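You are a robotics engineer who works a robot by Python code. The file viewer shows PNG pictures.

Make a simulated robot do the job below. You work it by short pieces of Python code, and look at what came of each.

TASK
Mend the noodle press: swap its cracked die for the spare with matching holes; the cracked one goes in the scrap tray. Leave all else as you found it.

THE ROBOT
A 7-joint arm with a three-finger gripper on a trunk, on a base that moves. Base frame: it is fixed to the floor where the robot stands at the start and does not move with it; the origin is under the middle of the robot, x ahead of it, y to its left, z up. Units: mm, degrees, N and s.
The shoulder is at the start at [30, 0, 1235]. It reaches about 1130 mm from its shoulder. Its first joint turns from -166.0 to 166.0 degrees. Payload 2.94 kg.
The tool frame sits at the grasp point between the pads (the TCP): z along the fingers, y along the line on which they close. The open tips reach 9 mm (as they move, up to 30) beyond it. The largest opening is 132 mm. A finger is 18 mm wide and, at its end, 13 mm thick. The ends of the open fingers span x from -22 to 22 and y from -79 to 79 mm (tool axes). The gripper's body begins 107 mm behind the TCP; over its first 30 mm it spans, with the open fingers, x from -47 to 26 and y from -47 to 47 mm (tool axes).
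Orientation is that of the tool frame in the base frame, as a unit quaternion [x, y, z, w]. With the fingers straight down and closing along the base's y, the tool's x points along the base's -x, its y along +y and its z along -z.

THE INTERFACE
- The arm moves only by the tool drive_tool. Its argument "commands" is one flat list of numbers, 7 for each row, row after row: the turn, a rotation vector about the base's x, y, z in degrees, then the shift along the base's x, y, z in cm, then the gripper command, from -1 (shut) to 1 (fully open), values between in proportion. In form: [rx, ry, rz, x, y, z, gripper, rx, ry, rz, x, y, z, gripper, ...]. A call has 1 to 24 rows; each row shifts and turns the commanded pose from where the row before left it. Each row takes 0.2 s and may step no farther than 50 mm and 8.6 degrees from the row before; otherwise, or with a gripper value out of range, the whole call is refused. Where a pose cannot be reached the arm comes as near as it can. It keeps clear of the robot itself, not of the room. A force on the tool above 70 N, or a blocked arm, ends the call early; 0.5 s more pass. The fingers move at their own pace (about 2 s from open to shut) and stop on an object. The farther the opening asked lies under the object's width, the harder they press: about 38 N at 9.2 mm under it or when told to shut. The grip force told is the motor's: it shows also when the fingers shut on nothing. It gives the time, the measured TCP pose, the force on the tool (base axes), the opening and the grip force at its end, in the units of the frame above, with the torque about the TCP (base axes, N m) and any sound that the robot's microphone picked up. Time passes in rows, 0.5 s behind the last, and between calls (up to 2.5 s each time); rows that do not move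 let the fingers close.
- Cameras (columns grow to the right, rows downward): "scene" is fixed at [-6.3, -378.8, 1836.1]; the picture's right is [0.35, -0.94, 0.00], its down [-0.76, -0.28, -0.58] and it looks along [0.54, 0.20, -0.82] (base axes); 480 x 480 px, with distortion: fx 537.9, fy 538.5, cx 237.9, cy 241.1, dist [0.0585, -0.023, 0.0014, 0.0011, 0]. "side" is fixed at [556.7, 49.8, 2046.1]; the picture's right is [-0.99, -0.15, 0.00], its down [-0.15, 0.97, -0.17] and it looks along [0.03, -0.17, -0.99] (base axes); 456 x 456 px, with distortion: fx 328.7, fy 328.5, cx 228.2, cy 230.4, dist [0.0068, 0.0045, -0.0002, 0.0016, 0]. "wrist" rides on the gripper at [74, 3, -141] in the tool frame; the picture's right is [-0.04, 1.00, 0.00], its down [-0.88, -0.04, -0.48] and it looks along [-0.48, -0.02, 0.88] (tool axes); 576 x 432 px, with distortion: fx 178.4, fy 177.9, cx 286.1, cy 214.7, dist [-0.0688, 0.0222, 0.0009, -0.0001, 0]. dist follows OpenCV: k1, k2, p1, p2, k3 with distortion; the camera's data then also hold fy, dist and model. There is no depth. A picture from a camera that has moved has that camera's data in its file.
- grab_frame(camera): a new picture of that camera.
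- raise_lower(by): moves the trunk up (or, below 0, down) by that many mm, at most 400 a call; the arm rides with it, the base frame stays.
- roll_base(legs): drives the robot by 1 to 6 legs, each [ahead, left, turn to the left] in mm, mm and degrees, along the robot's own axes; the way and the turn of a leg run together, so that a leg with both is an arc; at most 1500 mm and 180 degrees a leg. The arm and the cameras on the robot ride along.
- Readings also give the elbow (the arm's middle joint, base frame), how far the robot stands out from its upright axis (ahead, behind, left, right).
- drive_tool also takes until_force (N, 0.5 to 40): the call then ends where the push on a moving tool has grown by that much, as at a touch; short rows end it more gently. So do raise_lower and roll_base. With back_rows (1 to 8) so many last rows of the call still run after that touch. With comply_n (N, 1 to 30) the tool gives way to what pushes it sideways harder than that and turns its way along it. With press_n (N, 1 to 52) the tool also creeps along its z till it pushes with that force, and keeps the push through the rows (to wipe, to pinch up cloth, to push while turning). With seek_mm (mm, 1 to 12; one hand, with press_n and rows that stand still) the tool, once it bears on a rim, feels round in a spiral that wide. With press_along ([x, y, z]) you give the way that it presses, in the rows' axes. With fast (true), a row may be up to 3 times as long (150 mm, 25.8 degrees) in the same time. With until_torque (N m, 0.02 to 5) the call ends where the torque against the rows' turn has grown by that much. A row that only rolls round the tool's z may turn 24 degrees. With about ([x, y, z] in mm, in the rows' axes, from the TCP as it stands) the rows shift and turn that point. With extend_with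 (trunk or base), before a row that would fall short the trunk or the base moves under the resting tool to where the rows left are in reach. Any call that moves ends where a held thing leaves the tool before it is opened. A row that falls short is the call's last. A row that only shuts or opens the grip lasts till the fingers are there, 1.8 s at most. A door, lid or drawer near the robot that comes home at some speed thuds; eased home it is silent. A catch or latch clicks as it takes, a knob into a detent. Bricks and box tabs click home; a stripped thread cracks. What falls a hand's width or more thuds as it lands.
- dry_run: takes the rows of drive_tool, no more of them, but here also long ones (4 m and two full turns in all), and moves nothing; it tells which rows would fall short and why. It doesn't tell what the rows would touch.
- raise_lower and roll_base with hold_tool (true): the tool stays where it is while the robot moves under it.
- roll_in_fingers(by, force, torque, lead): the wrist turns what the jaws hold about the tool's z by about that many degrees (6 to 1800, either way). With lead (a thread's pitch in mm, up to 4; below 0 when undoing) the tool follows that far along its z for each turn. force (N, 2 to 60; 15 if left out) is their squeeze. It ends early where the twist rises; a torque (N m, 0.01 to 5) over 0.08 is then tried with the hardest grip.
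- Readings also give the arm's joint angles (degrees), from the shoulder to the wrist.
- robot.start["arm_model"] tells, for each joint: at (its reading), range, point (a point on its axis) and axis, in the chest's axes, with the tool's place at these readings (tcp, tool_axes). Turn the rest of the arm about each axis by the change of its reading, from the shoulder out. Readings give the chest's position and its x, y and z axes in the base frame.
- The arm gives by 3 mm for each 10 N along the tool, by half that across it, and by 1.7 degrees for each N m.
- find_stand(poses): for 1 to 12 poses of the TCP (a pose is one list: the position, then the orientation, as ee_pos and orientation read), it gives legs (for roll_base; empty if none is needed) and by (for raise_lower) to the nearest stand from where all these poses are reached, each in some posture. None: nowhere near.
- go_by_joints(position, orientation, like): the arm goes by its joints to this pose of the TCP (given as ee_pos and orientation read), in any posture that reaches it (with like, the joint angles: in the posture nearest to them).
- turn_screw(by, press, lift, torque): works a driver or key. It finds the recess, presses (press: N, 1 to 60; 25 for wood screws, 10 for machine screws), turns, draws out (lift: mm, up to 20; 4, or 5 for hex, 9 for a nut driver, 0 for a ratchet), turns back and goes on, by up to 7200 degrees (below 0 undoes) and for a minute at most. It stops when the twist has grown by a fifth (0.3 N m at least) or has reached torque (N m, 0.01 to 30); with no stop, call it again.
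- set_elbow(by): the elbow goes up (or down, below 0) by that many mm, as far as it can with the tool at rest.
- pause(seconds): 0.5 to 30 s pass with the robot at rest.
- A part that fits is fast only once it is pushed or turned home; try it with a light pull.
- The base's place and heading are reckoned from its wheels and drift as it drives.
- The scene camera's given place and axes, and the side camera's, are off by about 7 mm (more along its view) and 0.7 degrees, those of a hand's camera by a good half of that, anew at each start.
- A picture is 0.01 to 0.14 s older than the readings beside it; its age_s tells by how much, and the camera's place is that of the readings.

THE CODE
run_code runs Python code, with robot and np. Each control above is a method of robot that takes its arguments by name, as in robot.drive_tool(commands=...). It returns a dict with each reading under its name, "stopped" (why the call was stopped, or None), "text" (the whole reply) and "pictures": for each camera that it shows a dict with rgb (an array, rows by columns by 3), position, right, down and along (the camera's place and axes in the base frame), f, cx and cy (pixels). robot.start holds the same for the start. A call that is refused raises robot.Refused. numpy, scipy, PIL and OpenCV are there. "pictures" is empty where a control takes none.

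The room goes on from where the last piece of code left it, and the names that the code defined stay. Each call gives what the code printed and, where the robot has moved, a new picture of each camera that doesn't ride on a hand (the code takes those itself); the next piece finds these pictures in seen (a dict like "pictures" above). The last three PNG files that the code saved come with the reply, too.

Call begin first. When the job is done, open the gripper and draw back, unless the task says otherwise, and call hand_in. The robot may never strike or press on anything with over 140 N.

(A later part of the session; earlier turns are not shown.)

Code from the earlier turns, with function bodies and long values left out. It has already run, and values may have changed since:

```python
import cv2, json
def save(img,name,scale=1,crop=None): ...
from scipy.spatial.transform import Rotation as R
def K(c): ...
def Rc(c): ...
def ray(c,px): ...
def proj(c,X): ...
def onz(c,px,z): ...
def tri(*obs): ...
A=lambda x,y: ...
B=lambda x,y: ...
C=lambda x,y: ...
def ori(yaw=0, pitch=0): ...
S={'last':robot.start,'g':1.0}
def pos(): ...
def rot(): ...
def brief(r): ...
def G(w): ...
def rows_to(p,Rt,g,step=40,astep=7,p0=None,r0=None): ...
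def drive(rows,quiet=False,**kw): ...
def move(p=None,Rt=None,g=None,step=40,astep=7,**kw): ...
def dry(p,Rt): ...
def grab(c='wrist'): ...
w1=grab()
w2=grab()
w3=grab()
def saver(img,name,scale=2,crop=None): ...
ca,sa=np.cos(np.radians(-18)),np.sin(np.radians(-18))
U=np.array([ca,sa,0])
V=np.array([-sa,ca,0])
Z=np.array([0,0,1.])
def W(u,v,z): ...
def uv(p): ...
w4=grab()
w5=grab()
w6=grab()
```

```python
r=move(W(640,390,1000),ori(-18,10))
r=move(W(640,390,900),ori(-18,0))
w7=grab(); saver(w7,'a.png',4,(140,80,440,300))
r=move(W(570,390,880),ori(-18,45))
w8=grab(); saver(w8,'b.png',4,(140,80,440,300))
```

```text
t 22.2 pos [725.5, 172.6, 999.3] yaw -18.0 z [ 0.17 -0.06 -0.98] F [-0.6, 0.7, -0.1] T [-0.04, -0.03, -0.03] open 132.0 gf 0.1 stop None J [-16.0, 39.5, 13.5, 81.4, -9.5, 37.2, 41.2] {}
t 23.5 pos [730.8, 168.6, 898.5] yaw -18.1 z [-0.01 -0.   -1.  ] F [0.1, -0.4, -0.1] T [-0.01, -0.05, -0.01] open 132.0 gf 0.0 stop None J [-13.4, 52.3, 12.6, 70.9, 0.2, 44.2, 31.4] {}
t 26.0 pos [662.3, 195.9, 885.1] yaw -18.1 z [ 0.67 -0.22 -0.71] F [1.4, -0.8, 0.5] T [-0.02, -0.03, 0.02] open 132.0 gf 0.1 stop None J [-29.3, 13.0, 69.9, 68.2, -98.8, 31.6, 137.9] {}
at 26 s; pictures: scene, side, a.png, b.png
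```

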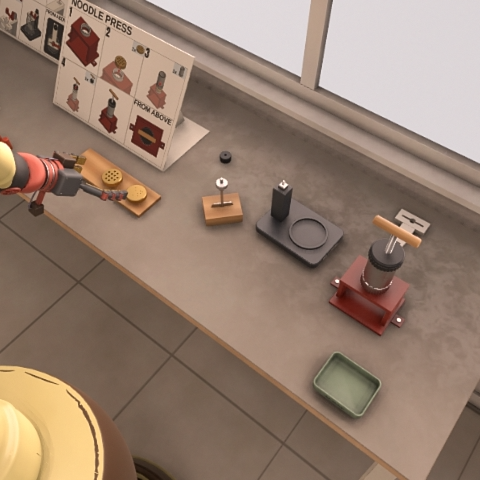

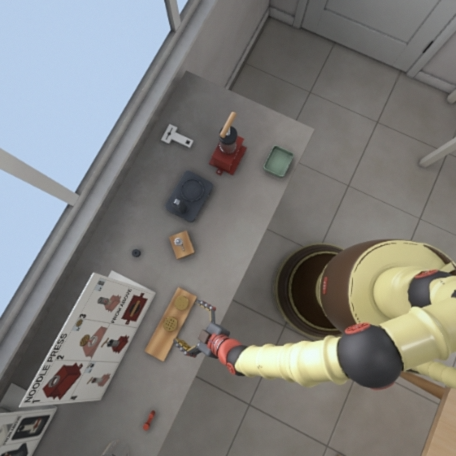

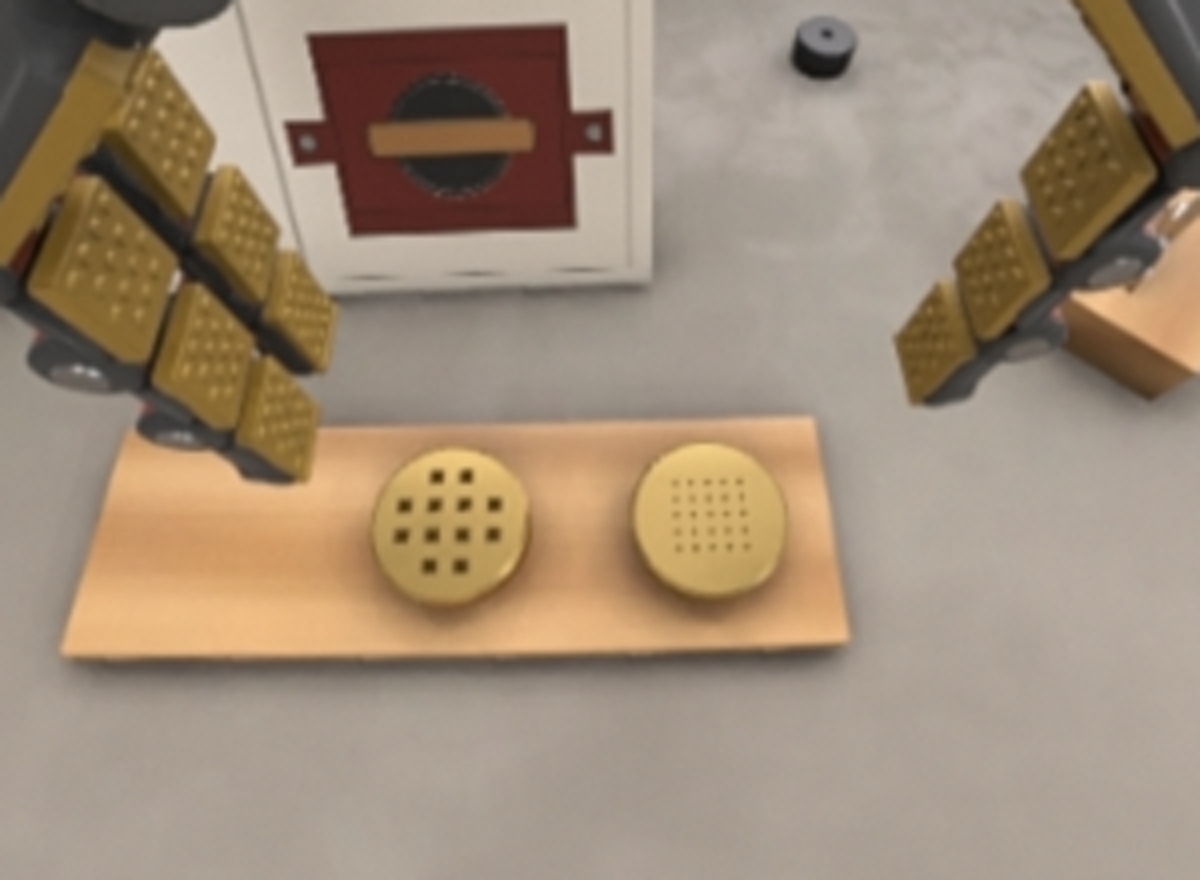

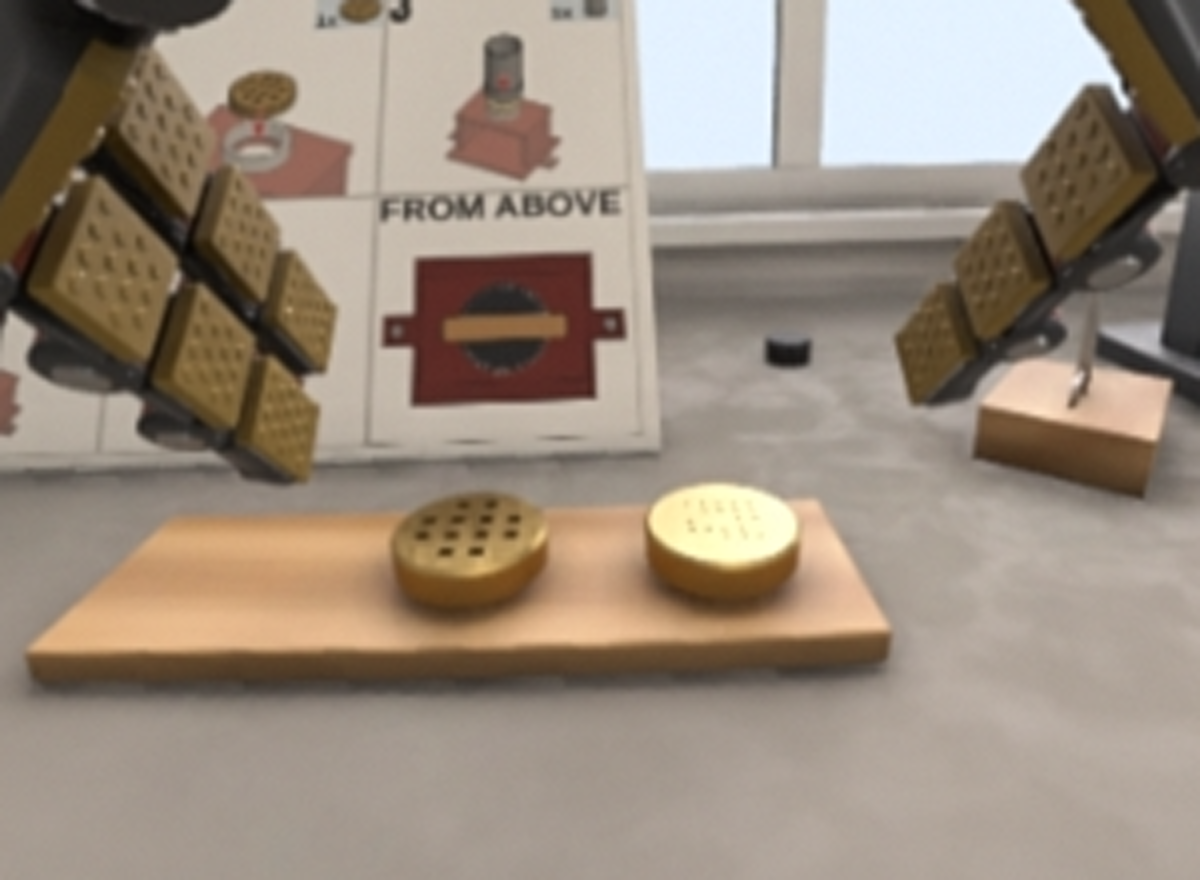

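```python
views=[]
r=move(W(620,430,930),ori(-18,0))
for yaw,pt,du,dv,z in [(-18,0,0,0,900),(30,0,0,0,900),(75,0,0,0,900),(120,0,0,0,900),(160,0,0,0,900),(72,0,0,0,990),(-18,0,-60,0,990),(-70,0,0,0,900),(-110,0,0,0,900),(-145,0,0,0,900),(-18,25,0,0,905)]:
    r=move(W(625+du,430+dv,z),ori(yaw,pt),quiet=True)
    robot.pause(seconds=0.5)
    S['last']=robot.pause(seconds=0.5)
    im=grab(); views.append(im); print(S['last']['ee_pos'],S['last']['joint angles'])
def mosaic(ims,name,cols=4,crop=None,scale=1):
    L=[(i['rgb'] if crop is None else i['rgb'][crop[1]:crop[3],crop[0]:crop[2]]) for i in ims]
    while len(L)%cols: L.append(np.zeros_like(L[0]))
    save(np.vstack([np.hstack(L[i:i+cols]) for i in range(0,len(L),cols)]),name,scale)
mosaic(views,'a.png',4,(190,100,390,260),2)
```

```text
t 27.8 pos [723.3, 219.0, 926.2] yaw -17.6 z [-0.  0. -1.] F [0.4, -0.4, 0.2] T [0.0, 0.05, -0.02] open 132.0 gf 0.0 stop None J [-17.4, 49.4, 9.9, 72.9, 0.2, 47.4, 35.0] {}
[725.1, 215.6, 902.9] [-17.1, 52.4, 10.5, 71.4, 0.2, 45.0, 35.2]
[728.3, 217.7, 898.9] [-17.3, 53.0, 10.8, 70.1, -0.4, 45.7, -12.2]
[730.6, 215.3, 900.4] [-16.9, 52.8, 11.3, 69.5, 0.6, 46.1, -58.6]
[725.1, 213.9, 899.6] [-17.0, 51.8, 12.3, 70.1, 0.3, 45.4, -103.1]
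[727.9, 216.7, 902.2] [-17.1, 51.8, 12.6, 69.4, 0.3, 45.6, -143.2]
[728.2, 215.2, 988.2] [-17.2, 45.4, 11.2, 70.5, -0.5, 52.6, -54.4]
[670.6, 234.4, 990.2] [-20.0, 37.4, 15.6, 79.4, -0.1, 46.8, 38.1]
[725.8, 216.9, 898.7] [-17.3, 50.4, 15.3, 68.3, -0.4, 45.3, 87.9]
[727.7, 214.8, 901.2] [-17.1, 50.7, 15.3, 67.3, -0.1, 46.5, 126.9]
[727.9, 215.2, 900.2] [-17.2, 51.1, 15.8, 67.6, -0.3, 44.7, 162.6]
[725.4, 216.1, 905.1] [-23.1, 40.9, 23.6, 81.1, -48.5, 21.9, 84.5]
at 64 s; pictures: scene, side, a.png
```

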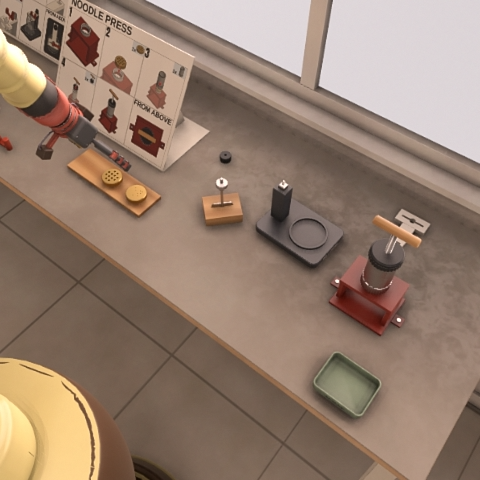

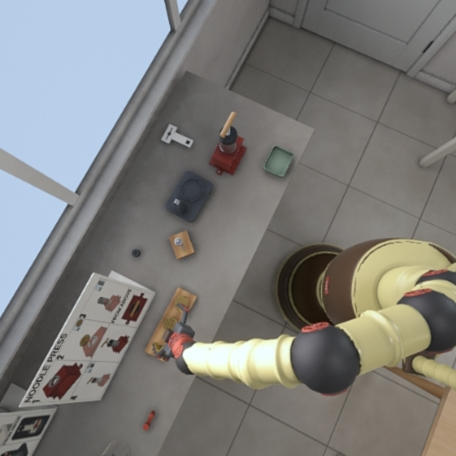

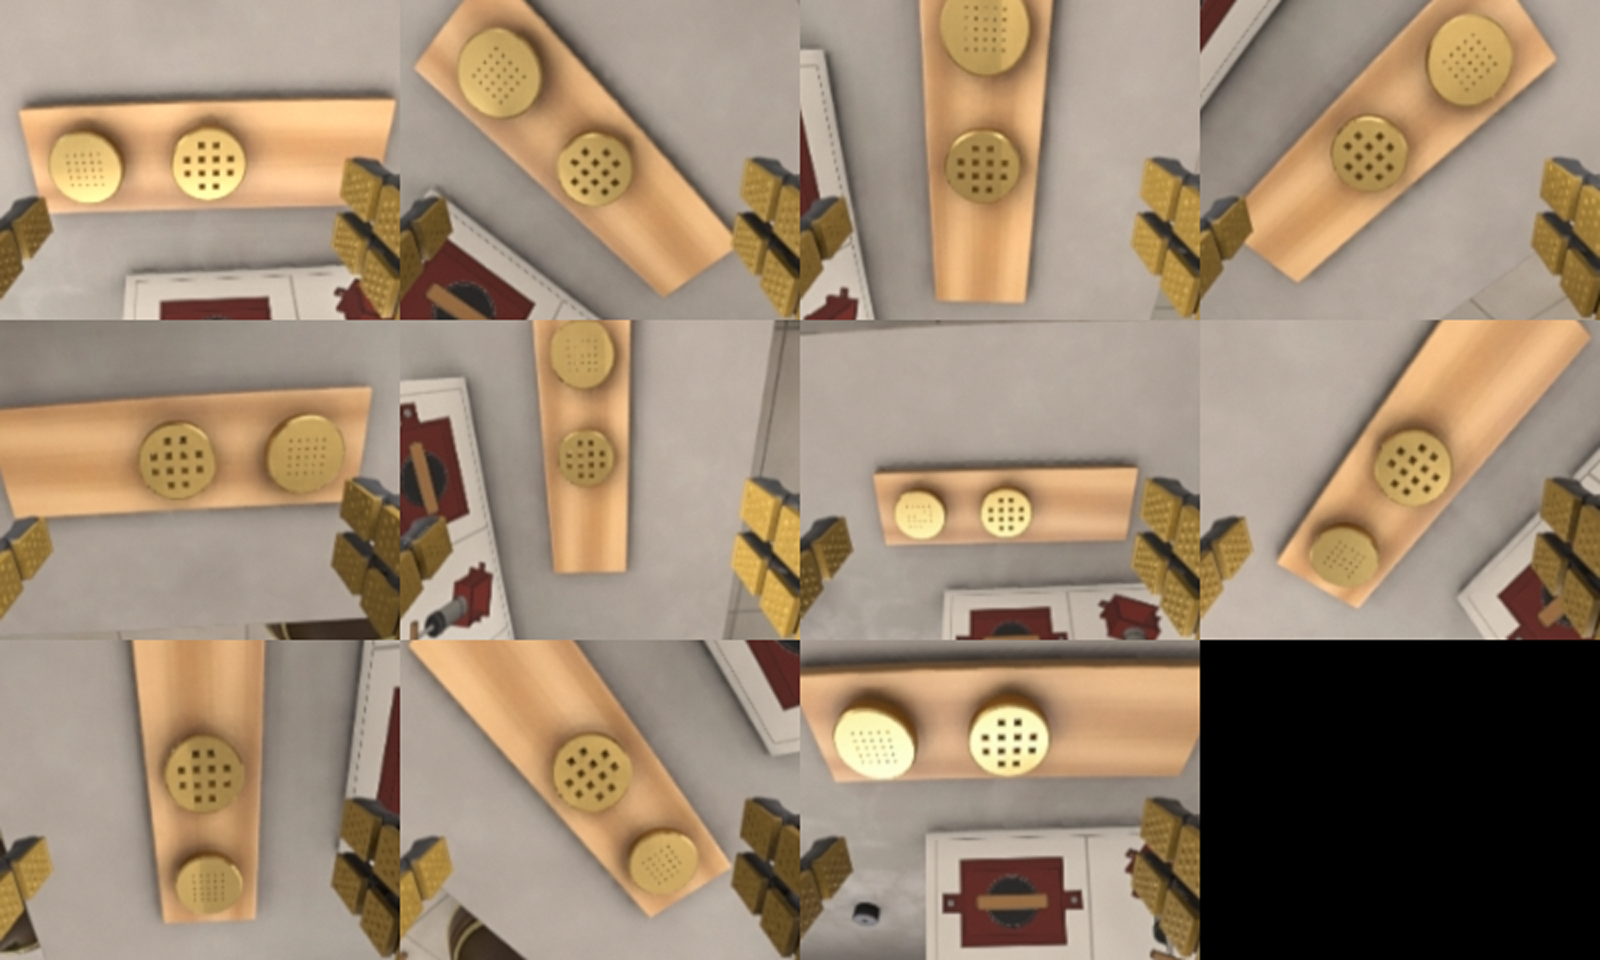

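```python
from scipy.optimize import least_squares
from scipy import ndimage as ndi
def holes(im,c,rad):
    g=im['rgb'][:,:,:2].astype(float).mean(2)
    s=4; x0,y0=int(c[0]-25),int(c[1]-25)
    a=cv2.resize(g[y0:y0+50,x0:x0+50],None,fx=s,fy=s,interpolation=cv2.INTER_CUBIC)
    d=ndi.gaussian_filter(a,2.2*s)-ndi.gaussian_filter(a,0.8*s)
    mx=(d==ndi.maximum_filter(d,13))
    ys,xs=np.nonzero(mx); p=np.c_[(xs+.5)/s-.5+x0,(ys+.5)/s-.5+y0]; v=d[ys,xs]
    ok=np.linalg.norm(p-c,axis=1)<rad; p,v=p[ok],v[ok]; o=np.argsort(-v)[:12]
    return p[o],v[o]
M=lambda i,x,y:np.array([190+(x-400*(i%4)+.5)/2-.5,100+(y-320*(i//4)+.5)/2-.5])
cs=[(209,166),(596,169),(983,168),(1369,154),(177,463),(586,460),(1006,514),(1413,469),(204,776),(592,774),(1009,743)]
H=[]
for i,im in enumerate(views):
    p,v=holes(im,M(i,*cs[i]),14.5 if i not in(5,6) else 10.5); H.append(p); print(i,p.mean(0),v.min().round(1),v.max().round(1),len(p))
X,e=tri(*[(views[i],H[i].mean(0)) for i in range(11)]); print(X,e,uv(X))
for im in views[:3]:
    Rt=im['q'].as_matrix(); print(Rt.T@(im['position']-im['ee']), Rc(im)@Rt)
```

```text
0 [294.   182.67] 64.3 80.4 12
1 [287.15 185.75] 44.6 64.3 12
2 [280.81 184.27] 32.0 38.8 12
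3 [274.06 177.94] 41.2 53.3 12
4 [278.02 171.1 ] 37.5 52.9 12
5 [282.42 169.48] 17.4 38.3 12
6 [292.6  196.77] 40.7 49.7 12
7 [296.56 174.73] 47.1 63.8 12
8 [291.71 167.92] 33.7 54.0 12
9 [285.4  166.71] 44.5 62.5 12
10 [294.1 151.5] 82.7 101.5 12
[741.29 224.52 790.39] [0.2, 0.7, 0.3, 1.2, 0.5, 3.5, 1.1, 0.8, 1.4, 0.8, 2.4] [635.63 442.61 790.39]
[  71.75    5.08 -141.36] [[-0.04  1.    0.  ]
 [-0.88 -0.04 -0.47]
 [-0.47 -0.02  0.88]]
[  72.5     2.51 -141.21] [[-0.04  1.   -0.  ]
 [-0.88 -0.04 -0.48]
 [-0.48 -0.02  0.88]]
[  72.67    2.44 -141.23] [[-0.04  1.    0.  ]
 [-0.88 -0.04 -0.47]
 [-0.47 -0.02  0.88]]
at 64 s; pictures: none, as the robot has not moved
```

```python
for im in views:
    Rt=im['q'].as_matrix(); print(Rt.T@(im['position']-im['ee']), R.from_matrix(Rc(im)@Rt@(Rc(views[0])@views[0]['q'].as_matrix()).T).as_rotvec(degrees=True))
# board corners: c_nr (near, right), c_fr, c_nl, c_fl
corn={0:{'nr':(20,110),'nl':(394,99)},1:{'fr':(416,67),'fl':(667,295)},2:{'fl':(938,301),'nl':(1025,302)},3:{'nr':(1556,59),'nl':(1298,281)},
4:{'fr':(371,387),'fl':(-1,-1)},5:{'fl':(554,572),'nl':(626,571)},6:{'nr':(874,473),'nl':(1137,467),'fr':(886,545),'fl':(1126,540)},7:{'nr':(1279,562),'fr':(1357,607),'fl':(1590,337)},
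8:{'nr':(164,921),'fr':(255,919)},9:{'nr':(651,917),'fr':(729,869)},10:{'fr':(835,781),'fl':(1178,774)}}
del corn[4]['fl']
for k in ['nr','nl','fr','fl']:
    X,e=tri(*[(views[i],M(i,*c[k])) for i,c in corn.items() if k in c]); print(k,uv(X),e)
```

```text
[  71.75    5.08 -141.36] [0. 0. 0.]
[  72.5     2.51 -141.21] [ 0.06 -0.07  0.02]
[  72.67    2.44 -141.23] [-0.02 -0.07  0.13]
[  73.21    0.82 -141.1 ] [ 0.14  0.1  -0.1 ]
[  74.03    2.37 -139.16] [-0.07 -0.06  0.1 ]
[  72.94    2.4  -140.24] [-0.02  0.06 -0.04]
[  74.32    4.74 -140.89] [ 0.1  -0.21 -0.01]
[  74.02    5.44 -141.75] [ 0.19 -0.09  0.1 ]
[  75.43    2.78 -139.85] [ 0.06 -0.14  0.03]
[  74.65    1.92 -140.35] [-0.02 -0.15  0.14]
[  72.59    4.21 -139.72] [ 0.01 -0.05  0.2 ]
nr [590.84 306.23 772.87] [1.7, 1.0, 3.0, 1.8, 1.3, 1.6]
nl [595.83 581.23 771.57] [1.4, 1.9, 2.0, 4.2, 0.5]
fr [673.84 305.   775.34] [1.9, 2.0, 2.3, 0.9, 0.1, 1.8, 1.3]
fl [678.81 578.32 774.9 ] [3.9, 1.3, 5.5, 0.8, 2.4, 1.5]
at 64 s; pictures: none, as the robot has not moved
```

```python
def corr(im,d,mode='cam'):
    c=dict(im); Rm=Rc(im)
    if mode=='ee':
        Rt=im['q'].as_matrix(); p=im['ee']+Rt@np.array([74,3,-141.])
    else: p=np.array(im['position'],float)
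    Rn=R.from_rotvec(d[3:6],degrees=True).as_matrix()@Rm
    c['position']=p+Rm.T@d[:3]; c['right'],c['down'],c['along']=Rn; return c
grid=np.array([(i,j) for i in(-1.5,-.5,.5,1.5) for j in(-1.5,-.5,.5,1.5) if abs(i)+abs(j)<2.9])
def resid(x,mode):
    d=x[:6]; c=x[6:9]; s,a=x[9:11]; 
    Rz=R.from_euler('z',a,degrees=True).as_matrix()
    Pg=c+(np.c_[grid*s,np.zeros(12)])@Rz.T
    Rb=R.from_euler('z',x[14],degrees=True).as_matrix()
    cp={k:x[11:14]+Rb@np.array([sx*x[15]/2,sy*x[16]/2,0]) for k,(sx,sy) in dict(nr=(-1,-1),nl=(-1,1),fr=(1,-1),fl=(1,1)).items()}
    out=[]
    for i,im in enumerate(views):
        cc=corr(im,d,mode); pp=proj(cc,Pg)
        off=H[i].mean(0)-pp.mean(0)
        j=np.argmin(np.linalg.norm((pp+off)[:,None]-H[i][None],axis=2),axis=1)
        out+=list((pp-H[i][j]).ravel()*0.5)
        for k,v in corn[i].items(): out+=list((proj(cc,cp[k])[0]-M(i,*v))*0.7)
    out+=list(d[:3]/4*0.3)+list(d[3:]/0.4*0.3)
    return np.array(out)
for mode in('cam','ee'):
    x0=np.r_[np.zeros(6),741,224,790,10.5,-18,741,224,773,-19,83,273]
    s=least_squares(resid,x0,args=(mode,),loss='soft_l1',f_scale=0.5); print(mode,s.cost,s.x, uv(s.x[6:9]))
    if mode=='cam': xc=s.x
```

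```text
cam 6.258384085206846 [  1.36  -0.76   4.75   0.88   0.36  -0.54 740.47 224.22 804.45   9.9  -19.77 740.12 224.42 788.76 -19.71  78.25 257.97] [634.94 442.07 804.45]
ee 8.587602608613238 [  0.92   2.27   5.04   0.26   0.21  -0.29 739.21 223.19 804.23   9.92 -19.44 738.83 223.11 787.14 -19.39  78.96 259.54] [634.06 440.69 804.23]
at 64 s; pictures: none, as the robot has not moved
```

```python
def FL(crop,s): return lambda x,y:np.array([crop[2]-(x+.5)/s-.5,crop[3]-(y+.5)/s-.5])
def NF(crop,s): return lambda x,y:np.array([crop[0]+(x+.5)/s-.5,crop[1]+(y+.5)/s-.5])
f8=FL((140,80,440,300),4); f3=FL((0,0,576,432),2.5); f1=NF((0,0,576,432),2)
extra=[(w8,dict(nl=f8(27,655),nr=f8(890,632),fr=f8(817,499),fl=f8(171,518),d=f8(469,527))),
(w7,dict(nl=f8(63,654),nr=f8(849,641),fr=f8(815,417),d=f8(448,521))),
(w3,dict(nl=f3(677,1024),nr=f3(1193,1017),fr=f3(1072,845),fl=f3(686,863),d=f3(908,908))),
(w1,dict(nr=f1(933,292),nl=f1(1127,285),fr=f1(913,344),fl=f1(1083,340),d=f1(1020,318))),
(w2,dict(nr=f1(1073,298)))]
def resid2(x,mode):
    out=list(resid(x,mode))
    Rb=R.from_euler('z',x[14],degrees=True).as_matrix()
    cp={k:x[11:14]+Rb@np.array([sx*x[15]/2,sy*x[16]/2,0]) for k,(sx,sy) in dict(nr=(-1,-1),nl=(-1,1),fr=(1,-1),fl=(1,1)).items()}; cp['d']=x[6:9]
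    for im,o in extra:
        cc=corr(im,x[:6],mode)
        for k,v in o.items(): out+=list((proj(cc,cp[k])[0]-v)*0.7)
    return np.array(out)
for mode in('cam','ee'):
    s=least_squares(resid2,xc,args=(mode,),loss='soft_l1',f_scale=0.5); print(mode,s.cost,s.x, uv(s.x[6:9])); print(s.fun[-40:]/0.7)
    print('sd',np.sqrt(np.diag(np.linalg.inv(s.jac.T@s.jac)))*0.3)
    if mode=='cam': xc=s.x
D=xc[:6].copy()
```

```text
cam 49.07587116596853 [  0.39   1.91   1.98   0.51  -0.07   0.3  740.28 224.45 805.63   9.98 -18.83 739.99 224.14 789.1  -18.76  78.69 260.58] [634.69 442.22 805.63]
[  0.67   0.16  -0.39  -0.09   0.12  -0.73  -0.04  -0.51   0.18  -0.58   0.2    0.44   0.23   1.13   0.78   0.21  -0.1    0.95   0.75  -0.15  -0.07
   0.69   1.55  -0.39   0.66  -0.19   1.07  -0.11   0.46  -0.07  -0.37  -0.56  -0.8   -0.3   -1.97  -0.18  -0.57   0.57  62.25 -46.51]
sd [0.2  0.43 0.49 0.09 0.04 0.05 0.1  0.08 0.6  0.07 0.35 0.2  0.17 0.44 0.08 0.34 0.62]
ee 49.59255488271002 [  0.07   3.18   3.3    0.25  -0.15   0.36 739.04 223.35 805.8    9.94 -18.69 738.73 222.89 789.48 -18.61  78.27 259.66] [633.85 440.8  805.8 ]
[  0.31  -0.25  -0.1   -0.5    0.29  -0.98  -0.1   -0.74   0.25  -1.07   0.02  -0.23   0.04   0.71   0.59  -0.16  -0.1    0.28   0.47  -0.04  -0.17
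   1.04   1.34  -0.15   0.5   -0.07   0.91  -0.07   0.59   0.27  -0.62  -0.29  -0.52  -0.06  -1.87  -0.04  -0.47   0.76  61.68 -44.8 ]
sd [0.21 0.42 0.47 0.08 0.04 0.05 0.1  0.09 0.63 0.07 0.36 0.19 0.16 0.47 0.08 0.32 0.56]
at 64 s; pictures: none, as the robot has not moved
```

```python
extra[-1]=(w2,dict(fr=f1(1073,298)))
s=least_squares(resid2,xc,args=('cam',),loss='soft_l1',f_scale=0.5); xc=s.x; D=xc[:6].copy(); print(s.cost,xc,uv(xc[6:9]))
cw=lambda im:corr(im,D)
a,b=cw(w1),cw(w2)
for k,(p,q) in dict(sR=((524,393),(500,371)),sL=((617,389),(630,367)),hR=((524,489),(493,585)),hL=((614,489),(627,582)),tnR=((528,386),(500,380)),tnL=((614,383),(623,376)),tfR=((532,436),(512,439)),tfL=((610,432),(620,436)),
   bnR=((529,360),(504,329)),bnL=((610,357),(620,323)),tray1=((478,236),(395,125)),tray2=((556,232),(532,115)),tray3=((558,297),(542,237)),tray4=((487,300),(430,245)),tc=((374,217),(191,75))).items():
    X,e=tri((a,f1(*p)),(b,f1(*q))); print(k,uv(X),e)
# commanded pose tracking
S['cp']=pos(); S['cr']=rot()
def drive(rows,quiet=False,**kw):
    for i in range(0,len(rows),24):
        part=rows[i:i+24]
        r=robot.drive_tool(commands=[float(x) for row in part for x in row],**kw)
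        S['last']=r; S['g']=part[-1][6]
        if r['stopped'] or 'press_n' in kw or 'comply_n' in kw or 'about' in kw:
            S['cp']=pos(); S['cr']=rot()
            if r['stopped']: break
        else:
            for row in part:
                S['cp']=S['cp']+np.array(row[3:6])*10; S['cr']=R.from_rotvec(row[:3],degrees=True)*S['cr']
    if not quiet or r['stopped']: brief(r)
    return r
def move(p=None,Rt=None,g=None,step=40,astep=7,**kw):
    p=S['cp'] if p is None else p; Rt=S['cr'] if Rt is None else Rt; g=S['g'] if g is None else g
    return drive(rows_to(p,Rt,g,step,astep,S['cp'],S['cr']),**kw)
_b=brief
def brief(r):
    M_=R.from_quat(r['orientation']).as_matrix()
    extra_={k:r[k] for k in r if k not in robot.start and k not in("joints allow a turn about the tool's z of",)}
    print('t',r['clock'],'uvz',uv(r['ee_pos']).round(1),'yaw %.1f'%np.degrees(np.arctan2(-M_[0,1],M_[1,1])),'z',uv(M_[:,2]).round(3).tolist(),'F',uv(r['contact_force']).round(1),'T',uv(r['ft_torque']),'open',r['opening'],'gf',r['grasp_force'],'stop',r['stopped'], 'J',[round(j) for j in r['joint angles']], extra_ or '')
r=move(W(600,400,1100),ori(-18,10))
r=move(W(600,-100,1130),ori(-18,10))
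```

```text
11.581787427591681 [  0.46   1.94   2.42   0.47  -0.02   0.17 740.29 224.4  805.56   9.96 -18.98 740.01 224.22 789.09 -18.97  78.77 260.07] [634.72 442.18 805.56]
sR [ 743.75 -320.62  779.74] [0.0, 0.0]
sL [ 737.14 -164.01  791.87] [1.2, 1.2]
hR [ 739.41 -287.74 1045.23] [0.3, 0.3]
hL [ 744.52 -194.82 1043.01] [0.4, 0.4]
tnR [ 698.96 -300.51  861.3 ] [0.2, 0.2]
tnL [ 698.82 -179.35  862.36] [1.5, 1.5]
tfR [ 781.64 -302.17  861.21] [0.1, 0.1]
tfL [ 774.05 -182.07  869.81] [1.3, 1.3]
bnR [ 685.97 -305.91  781.76] [0.5, 0.5]
bnL [ 687.14 -175.68  777.25] [0.2, 0.2]
tray1 [ 502.67 -359.29  788.94] [0.7, 0.7]
tray2 [ 502.67 -252.97  772.48] [0.7, 0.7]
tray3 [ 588.83 -253.09  793.92] [0.6, 0.6]
tray4 [ 588.36 -356.17  797.62] [0.9, 0.9]
tc [ 470.38 -504.34  775.49] [0.5, 0.5]
t 65.2 uvz [ 597.8  402.7 1100.1] yaw -17.8 z [0.18, 0.007, -0.984] F [ 0.6  0.6 -0.2] T [-0.   -0.02 -0.01] open 132.0 gf 0.1 stop None J [-19, 29, 11, 86, -8, 45, 42] 
t 68.9 uvz [ 601.6  -99.7 1130.1] yaw -18.3 z [0.176, -0.003, -0.984] F [-0.1 -0.1  0.1] T [ 0.03 -0.04  0.01] open 132.0 gf 0.1 stop None J [30, 12, 16, 102, 3, 39, -14]
at 69 s; pictures: scene, side
```

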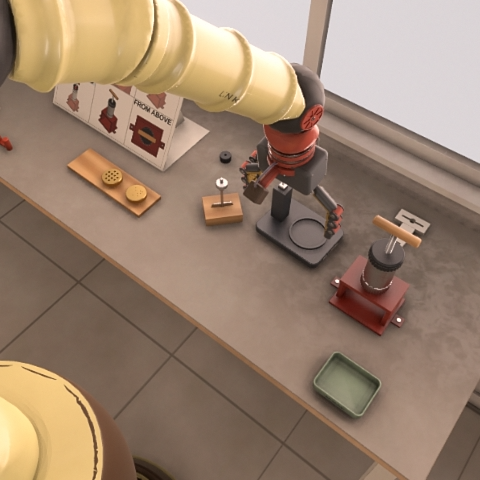

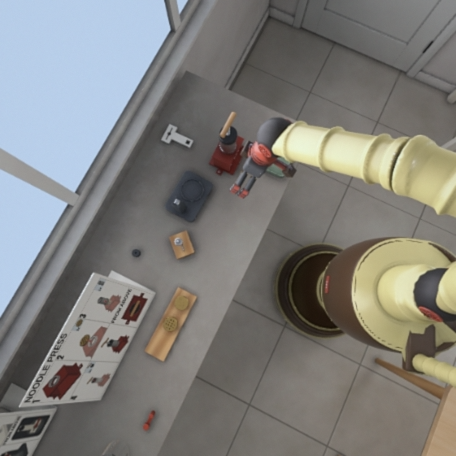

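```python
r=move(W(620,-241,1080),ori(-18,40))
r=move(W(660,-241,990),ori(-18,55))
def look():
    S['last']=robot.pause(seconds=0.5); return grab()
p1=look(); saver(p1,'a.png',4,(190,80,390,320))
r=move(W(715,-241,935),ori(-18,55))
p2=look(); saver(p2,'b.png',4,(190,60,390,320))
```

```text
t 70.7 uvz [ 621.5 -241.5 1081.1] yaw -17.9 z [0.645, 0.002, -0.765] F [-0.4 -0.9  0. ] T [-0.01 -0.01 -0.01] open 132.0 gf 0.1 stop None J [49, -4, 54, 89, 77, 20, -101] 
t 72.0 uvz [ 660.9 -244.9  991.2] yaw -17.9 z [0.82, 0.004, -0.573] F [-0.1 -0.6 -0.4] T [ 0.   -0.01  0.02] open 132.0 gf 0.1 stop None J [50, -7, 87, 63, 117, 29, -139] 
t 74.0 uvz [ 717.1 -243.9  932.3] yaw -18.0 z [0.821, 0.002, -0.57] F [ 0.4  0.1 -0.2] T [ 0.01  0.03 -0.01] open 132.0 gf 0.1 stop None J [47, 9, 85, 50, 123, 28, -143]
at 75 s; pictures: scene, side, a.png, b.png
```

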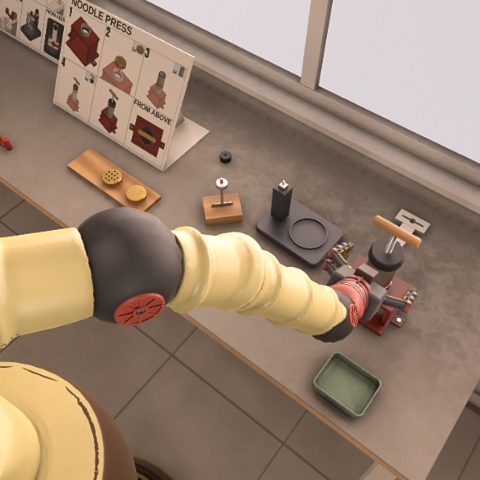

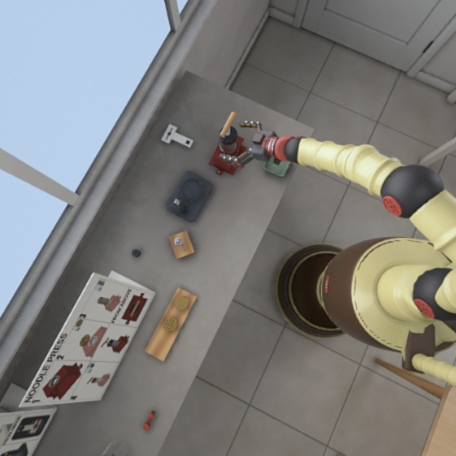

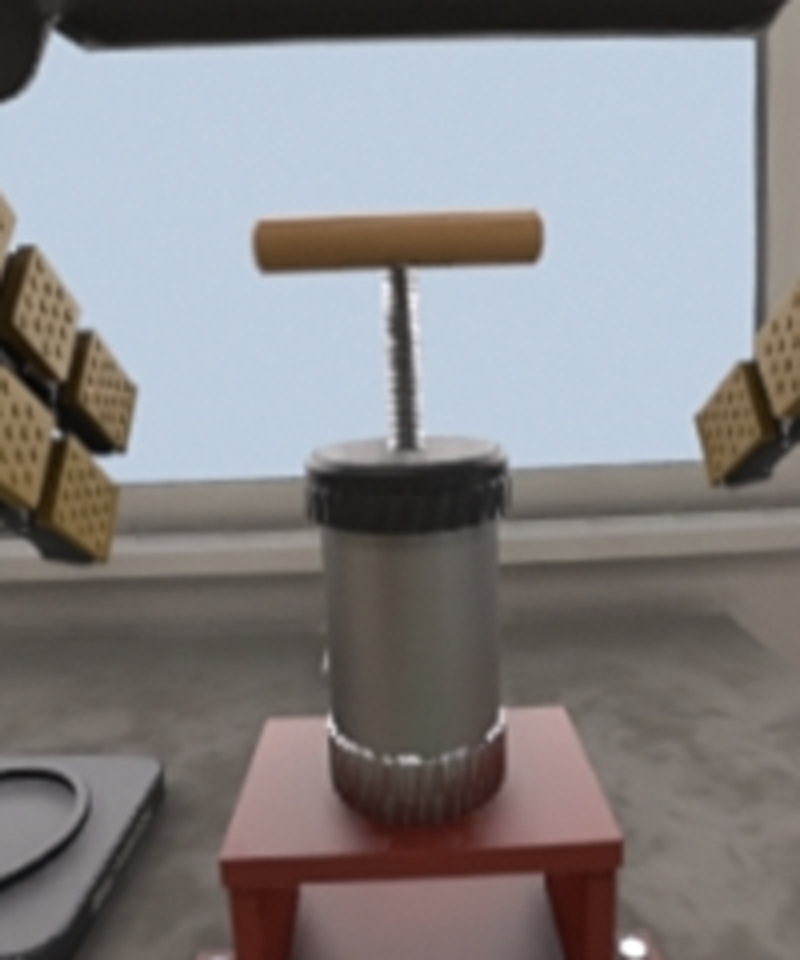

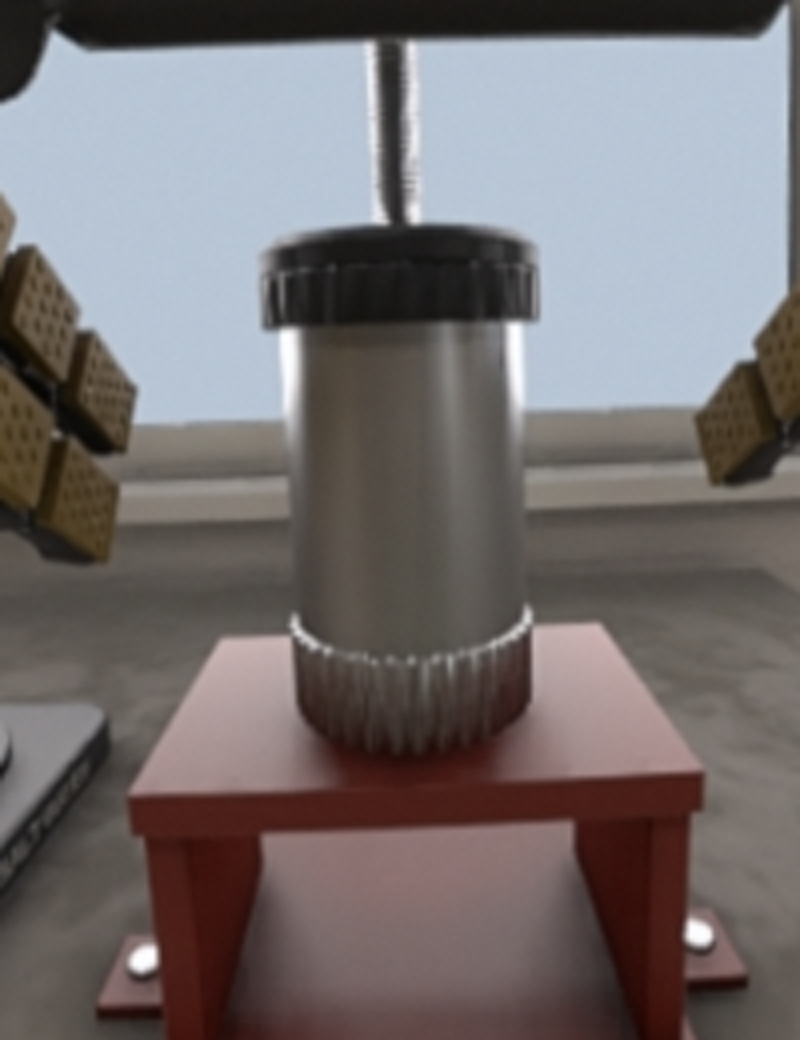

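```python
fa=FL((190,80,390,320),4); fb=FL((190,60,390,320),4)
c1,c2=cw(p1),cw(p2)
T={}
for k,(pa,pb,pc,pd) in dict(nl=((221,862),(131,797),(623,376),(614,383)),nr=((622,842),(702,773),(500,380),(528,386)),fl=((268,718),(221,638),(620,436),(610,432)),fr=((564,706),(601,622),(512,439),(532,436))).items():
    X,e=tri((c1,fa(*pa)),(c2,fb(*pb)),(b,f1(*pc)),(a,f1(*pd))); T[k]=X; print(k,uv(X),e)
ctr=np.mean(list(T.values()),0); print(uv(ctr))
def onu(c,px,u):
    o,d=ray(c,px); return uv(o+d*(u-o@U)/(d@U))
uc=uv(ctr)[0]
for n,c,f,L in [('p1',c1,fa,dict(hl=(253,245),hr=(544,235),ht=(398,212),hb=(398,267),rodtop=(400,275),rodbot=(407,448),capl=(307,495),capr=(511,490),barl=(323,560),barr=(498,555),coll=(329,750),colr=(507,745))),
  ('p2',c2,fb,dict(rodl=(371,150),rodr=(420,150),capl=(262,300),capr=(541,295),captl=(262,255),captr=(539,250),capbl=(264,329),capbr=(540,320),barl=(283,400),barr=(525,400),barl2=(293,600),barr2=(526,595),coll=(292,620),colr=(532,610),colbl=(297,705),colbr=(532,695)))]:
    for k,v in L.items(): print(n,k,onu(c,f(*v),uc))
print('cap front top',onu(c2,fb(400,226),uc-32),'cap front bot',onu(c2,fb(400,322),uc-32),'knurl top',onu(c2,fb(400,265),uc-32),'collar top',onu(c2,fb(412,660),uc-31),'collar bot',onu(c2,fb(414,756),uc-31))
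```

```text
nl [ 699.57 -179.86  861.55] [0.5, 0.9, 0.8, 2.2]
nr [ 698.32 -300.22  862.47] [0.6, 0.5, 0.3, 0.3]
fl [ 777.85 -181.25  864.41] [0.3, 0.7, 1.6, 1.6]
fr [ 780.7  -301.93  862.39] [0.7, 0.7, 0.2, 0.2]
[ 739.11 -240.82  862.7 ]
p1 hl [ 739.11 -194.29 1045.5 ]
p1 hr [ 739.11 -287.37 1045.41]
p1 ht [ 739.11 -240.85 1054.12]
p1 hb [ 739.11 -240.16 1036.78]
p1 rodtop [ 739.11 -240.7  1034.22]
p1 rodbot [ 739.11 -240.78  978.14]
p1 capl [ 739.11 -207.24  963.81]
p1 capr [ 739.11 -274.67  962.6 ]
p1 barl [ 739.11 -211.32  941.46]
p1 barr [ 739.11 -269.83  940.54]
p1 coll [ 739.11 -209.51  872.81]
p1 colr [ 739.11 -271.59  871.42]
p2 rodl [ 739.11 -235.24 1001.2 ]
p2 rodr [ 739.11 -247.07 1000.87]
p2 capl [ 739.11 -207.23  966.07]
p2 capr [ 739.11 -275.8   965.11]
p2 captl [ 739.11 -207.78  976.96]
p2 captr [ 739.11 -275.5   976.1 ]
p2 capbl [ 739.11 -207.36  958.98]
p2 capbr [ 739.11 -275.44  958.97]
p2 barl [ 739.11 -211.15  941.29]
p2 barr [ 739.11 -271.35  939.2 ]
p2 barl2 [ 739.11 -210.87  889.63]
p2 barr2 [ 739.11 -270.92  888.5 ]
p2 coll [ 739.11 -210.31  884.25]
p2 colr [ 739.11 -272.44  884.36]
p2 colbl [ 739.11 -210.25  860.69]
p2 colbr [ 739.11 -272.25  860.73]
cap front top [ 707.11 -241.28  977.65] cap front bot [ 707.11 -240.63  958.59] knurl top [ 707.11 -241.02  969.95] collar top [ 708.11 -240.68  886.49] collar bot [ 708.11 -240.37  863.97]
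at 75 s; pictures: none, as the robot has not moved
```

```python
r=move(W(620,-241,1000),ori(-18,55))
r=move(W(590,-60,980),ori(-18,20))
r=move(W(590,-40,850),ori(-18,0))
def grip(w,n=1,quiet=False):
    g=G(w) if w>0 else -1
    r=drive([[0,0,0,0,0,0,g]]+[[0,0,0,0,0,0,g]]*n,quiet=quiet); return r
fv={}
for w in (100,70,52):
    grip(w,2); fv[w]=look()
mosaic([fv[100],fv[70],fv[52]],'a.png',3,(170,130,420,330),2)
r=move(W(590,-40,820))
r=move(W(590,-40,785),step=2,until_force=4)
print(r['text'])
```

```text
t 76.3 uvz [ 621.3 -243.3 1000.1] yaw -18.0 z [0.822, 0.001, -0.57] F [ 1.3  0.4 -0.4] T [ 0.   -0.01  0.01] open 132.0 gf 0.1 stop None J [52, -12, 90, 68, 117, 32, -142] 
t 79.2 uvz [591.4 -61.7 981.6] yaw -17.9 z [0.34, 0.004, -0.94] F [-0.4 -0.7  0.7] T [ 0.01 -0.02  0.01] open 132.0 gf 0.1 stop None J [27, 25, 16, 116, 48, 4, -56] 
t 81.2 uvz [595.3 -37.3 850.6] yaw -17.8 z [0.003, 0.005, -1.0] F [0.4 0.  0.4] T [ 0.01 -0.01  0.04] open 132.0 gf 0.1 stop None J [23, 54, -4, 109, 1, 20, -6] 
t 83.3 uvz [593.5 -37.4 853.8] yaw -17.8 z [0.003, 0.005, -1.0] F [ 0.2 -0.8 -0.7] T [-0.02 -0.01  0.02] open 100.3 gf 0.1 stop None J [23, 54, -4, 110, 1, 20, -6] {'mean force': [0.09, 0.01, -0.18]}
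t 85.5 uvz [593.2 -37.7 853.7] yaw -17.8 z [0.001, 0.008, -1.0] F [0.4 0.2 0. ] T [0.02 0.02 0.02] open 69.8 gf 0.0 stop None J [23, 54, -4, 110, 1, 20, -6] {'mean force': [-0.12, 0.09, 0.03]}
t 87.1 uvz [594.9 -38.  852.3] yaw -17.9 z [0.006, 0.001, -1.0] F [-0.1 -0.   0.8] T [-0.03 -0.02  0.01] open 52.1 gf 0.0 stop None J [23, 54, -4, 110, 0, 20, -5] {'mean force': [0.17, -0.16, -0.05]}
t 88.4 uvz [591.9 -39.5 821.7] yaw -17.9 z [0.006, 0.001, -1.0] F [-0.7 -0.3 -1. ] T [-0.04 -0.03  0.02] open 52.1 gf 0.2 stop None J [23, 56, -3, 109, 0, 18, -5] 
t 90.8 uvz [591.5 -38.4 809. ] yaw -17.9 z [0.004, 0.001, -1.0] F [ 0.4 -0.6  0.1] T [-0.01 -0.03 -0.02] open 52.1 gf 0.0 stop stopped in row 9: the force on the tool changed by as much as was asked; the commanded pose now lies on the row's line, as far along as the tool got J [23, 57, -2, 108, 0, 17, -5] {'stopped in row 9': "the force on the tool changed by as much as was asked; the commanded pose now lies on the row's line, as far along as the tool got"}
clock: 90.8
ee_pos: [550.7, -219.3, 809.0]
orientation: [0.156, 0.988, 0.0, 0.002]
contact_force: [0.2, -0.7, 0.1]
ft_torque: [-0.02, -0.03, -0.02]
opening: 52.1
grasp_force: 0.0
joint angles: [23.0, 56.9, -2.2, 107.8, 0.3, 17.0, -5.4]
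elbow: [391.5, -154.2, 1461.0]
joints allow a turn about the tool's z of: [180.0, -160.0]
trunk travel left (down, up): [-309.0, 231.0]
robot x, y, heading: [-0.3, 0.6, 0.0]
stands out: [611.0, 270.0, 270.0, 277.0]
chest position: [6.8, -0.3, 1243.4]
chest axes: [[1.0, 0.0, -0.0055], [0.0, 1.0, 0.0012], [0.0055, -0.0012, 1.0]]
stopped in row 9: the force on the tool changed by as much as was asked; the commanded pose now lies on the row's line, as far along as the tool got
at 91 s; pictures: scene, side, a.png
```

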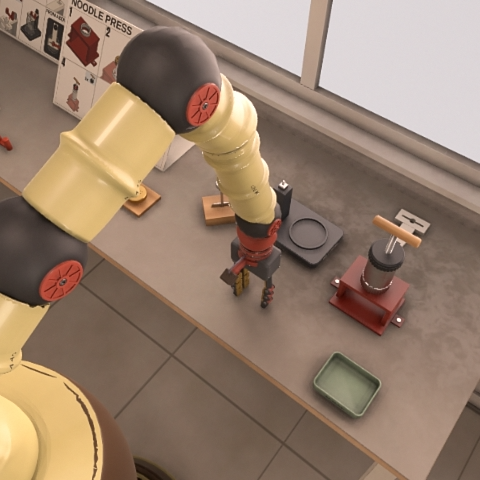

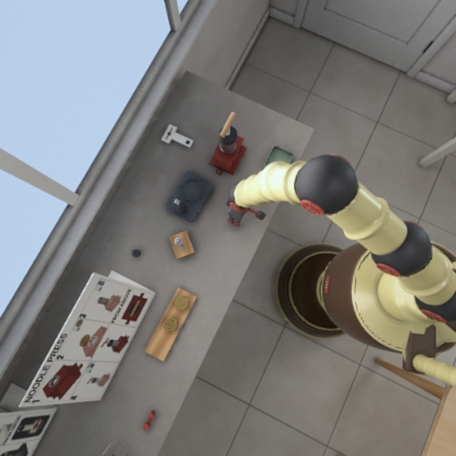

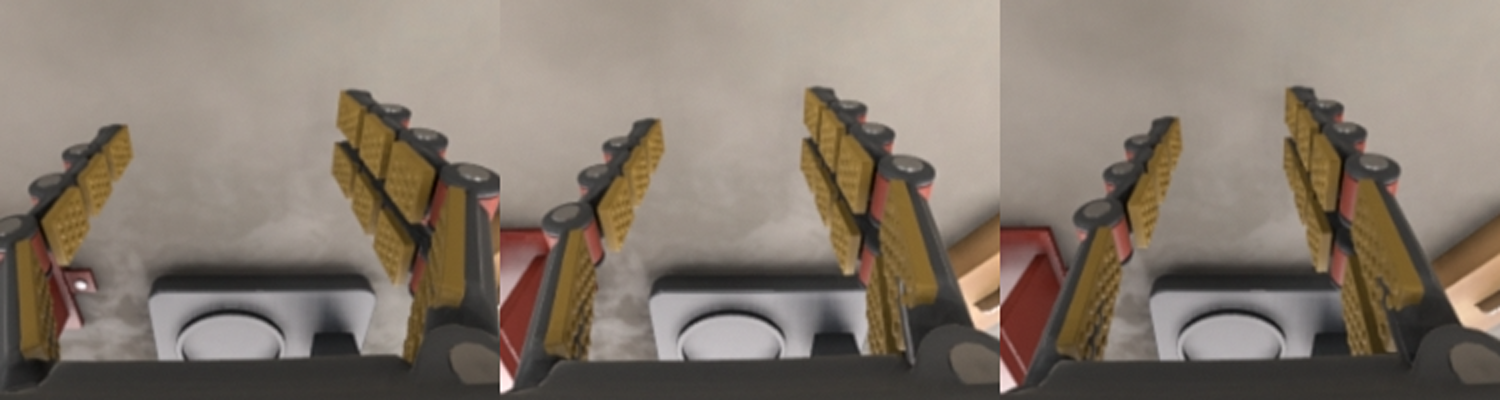

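```python
for w,im in fv.items():
    print(uv(im['ee']), uv(im['position']-im['q'].as_matrix()@np.array([74,3,-141.])))
for i in range(4):
    im=look(); print(uv(im['ee']), uv(im['position']-im['q'].as_matrix()@np.array([74,3,-141.])), S['last']['joint angles'],S['last'].get('mean force'))
r=move(S['cp']+[0,0,20])
for i in range(4):
    im=look(); print(uv(im['ee']), uv(im['position']-im['q'].as_matrix()@np.array([74,3,-141.])), S['last']['joint angles'],S['last'].get('mean force'))
    r=move(S['cp']+[0,0,3],quiet=True);r=move(S['cp']-[0,0,3],quiet=True)
print(uv(S['cp']))
```

```text
[593.42 -37.46 853.5 ] [594.47 -35.86 852.59]
[593.2  -37.74 853.7 ] [594.31 -35.74 852.83]
[594.87 -38.04 852.3 ] [593.82 -35.74 851.34]
[591.42 -38.42 809.1 ] [592.39 -36.78 809.39] [23.0, 56.8, -2.2, 107.8, 0.2, 17.0, -5.3] [0.08, 0.28, 0.05]
[591.42 -38.42 809.2 ] [592.7  -36.83 809.64] [23.0, 56.8, -2.2, 107.8, 0.2, 17.0, -5.3] [-0.48, 0.44, 0.15]
[591.42 -38.42 809.1 ] [592.7  -36.83 809.54] [23.0, 56.8, -2.2, 107.8, 0.2, 17.0, -5.3] [0.36, -0.25, -0.36]
[591.42 -38.42 809.1 ] [592.7  -36.83 809.54] [23.0, 56.8, -2.2, 107.8, 0.2, 17.0, -5.3] [-0.03, -0.4, 0.12]
t 93.6 uvz [589.8 -39.7 829.2] yaw -17.9 z [0.004, 0.001, -1.0] F [-0.6 -0.3 -0.3] T [-0.03 -0.02 -0.02] open 52.1 gf 0.0 stop None J [23, 54, -3, 110, 0, 19, -5] 
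[589.48 -39.58 829.5 ] [590.39 -36.53 829.74] [23.0, 53.7, -2.5, 109.5, 0.2, 18.8, -5.3] [-0.29, 0.15, -0.09]
[591.2  -38.39 829.  ] [591.57 -36.26 829.84] [23.0, 53.8, -2.5, 109.3, 0.2, 18.8, -5.2] [-0.05, -0.1, -0.23]
[590.85 -38.61 828.9 ] [591.79 -36.29 829.94] [23.0, 53.7, -2.4, 109.3, 0.2, 18.9, -5.2] [-0.13, -0.01, -0.16]
[591.   -40.03 827.  ] [592.13 -36.7  829.54] [23.0, 53.7, -2.4, 109.2, 0.2, 18.9, -5.3] [-0.21, 0.13, -0.47]
[591.51 -38.39 829.  ]
at 100 s; pictures: scene, side
```

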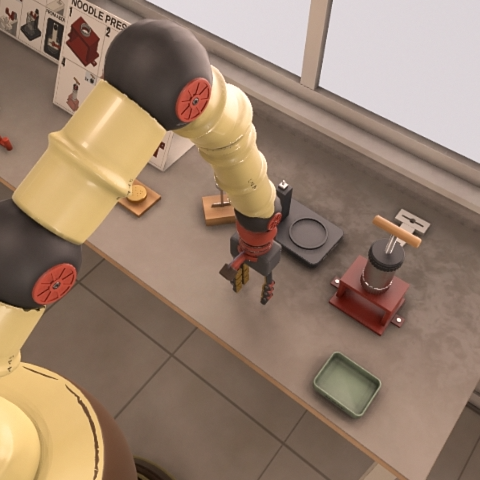

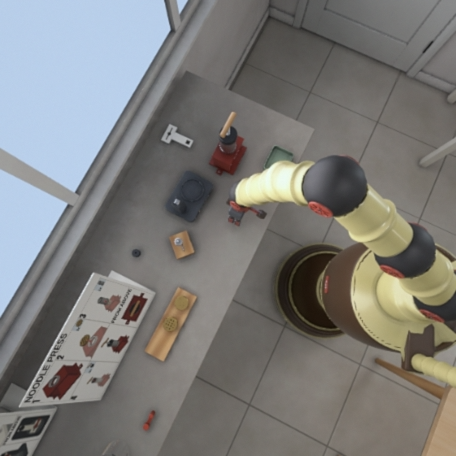

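```python
allv=views+[w1,w2,w3,w7,w8,p1,p2]+list(fv.values())
Mc=R.from_matrix(np.array([Rc(i)@i['q'].as_matrix() for i in allv])).mean().as_matrix()
OFF=np.array([73.8,3.1,-140.8])
def tcp_of(im):
    Rt=Rc(im).T@Mc; return np.array(im['position'])-Rt@OFF, R.from_matrix(Rt)
def yaw_of(Rt): M_=Rt.as_matrix(); return np.degrees(np.arctan2(-M_[0,1],M_[1,1]))
def true(show=True):
    im=grab(); p,q=tcp_of(im)
    if show: print('  true uvz',uv(p).round(2),'yaw %.2f'%yaw_of(q),'z',uv(q.as_matrix()[:,2]).round(4).tolist())
    return p,q,im
def sync():
    p,q,im=true(False); S['cp']=p; S['cr']=q
def goto(p,Rt,g=None,it=2,tol=0.5,**kw):
    r=move(p,Rt,g,quiet=True,**kw)
    for i in range(it):
        if r['stopped']: break
        pp,q,im=true(False); e=np.array(p)-pp; er=(Rt*q.inv()).as_rotvec(degrees=True)
        if np.linalg.norm(e)<tol and np.linalg.norm(er)<0.25: break
        if np.linalg.norm(e)>10: print('large error',e); break
        r=drive([list(er)+list(e/10)+[S['g']]],quiet=True); S['cp']=np.array(p,float); S['cr']=Rt
    brief(r); return true()[2]
AX=np.array([739.1,-240.9])
r=move(W(600,-60,1130),ori(-18),g=G(110))
im=goto(W(*AX,1125),ori(-108))
q1=im; save(im,'a.png',4,(170,80,410,320))
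```

```text
t 103.1 uvz [ 601.   -62.3 1130.1] yaw -17.9 z [-0.005, 0.003, -1.0] F [ 0.1 -0.1 -0.8] T [-0.03 -0.02  0.01] open 109.5 gf 0.0 stop None J [25, 30, -10, 109, 0, 51, -8] 
t 108.9 uvz [ 738.1 -242.4 1124.2] yaw -108.0 z [0.001, 0.002, -1.0] F [-0.4  0.2  0.8] T [-0.01  0.01  0.03] open 109.5 gf 0.0 stop None J [38, 52, -12, 74, 0, 66, 70] 
  true uvz [ 739.87 -240.35 1124.04] yaw -108.04 z [-0.0005, 0.0035, -1.0]
at 109 s; pictures: scene, side, a.png
```

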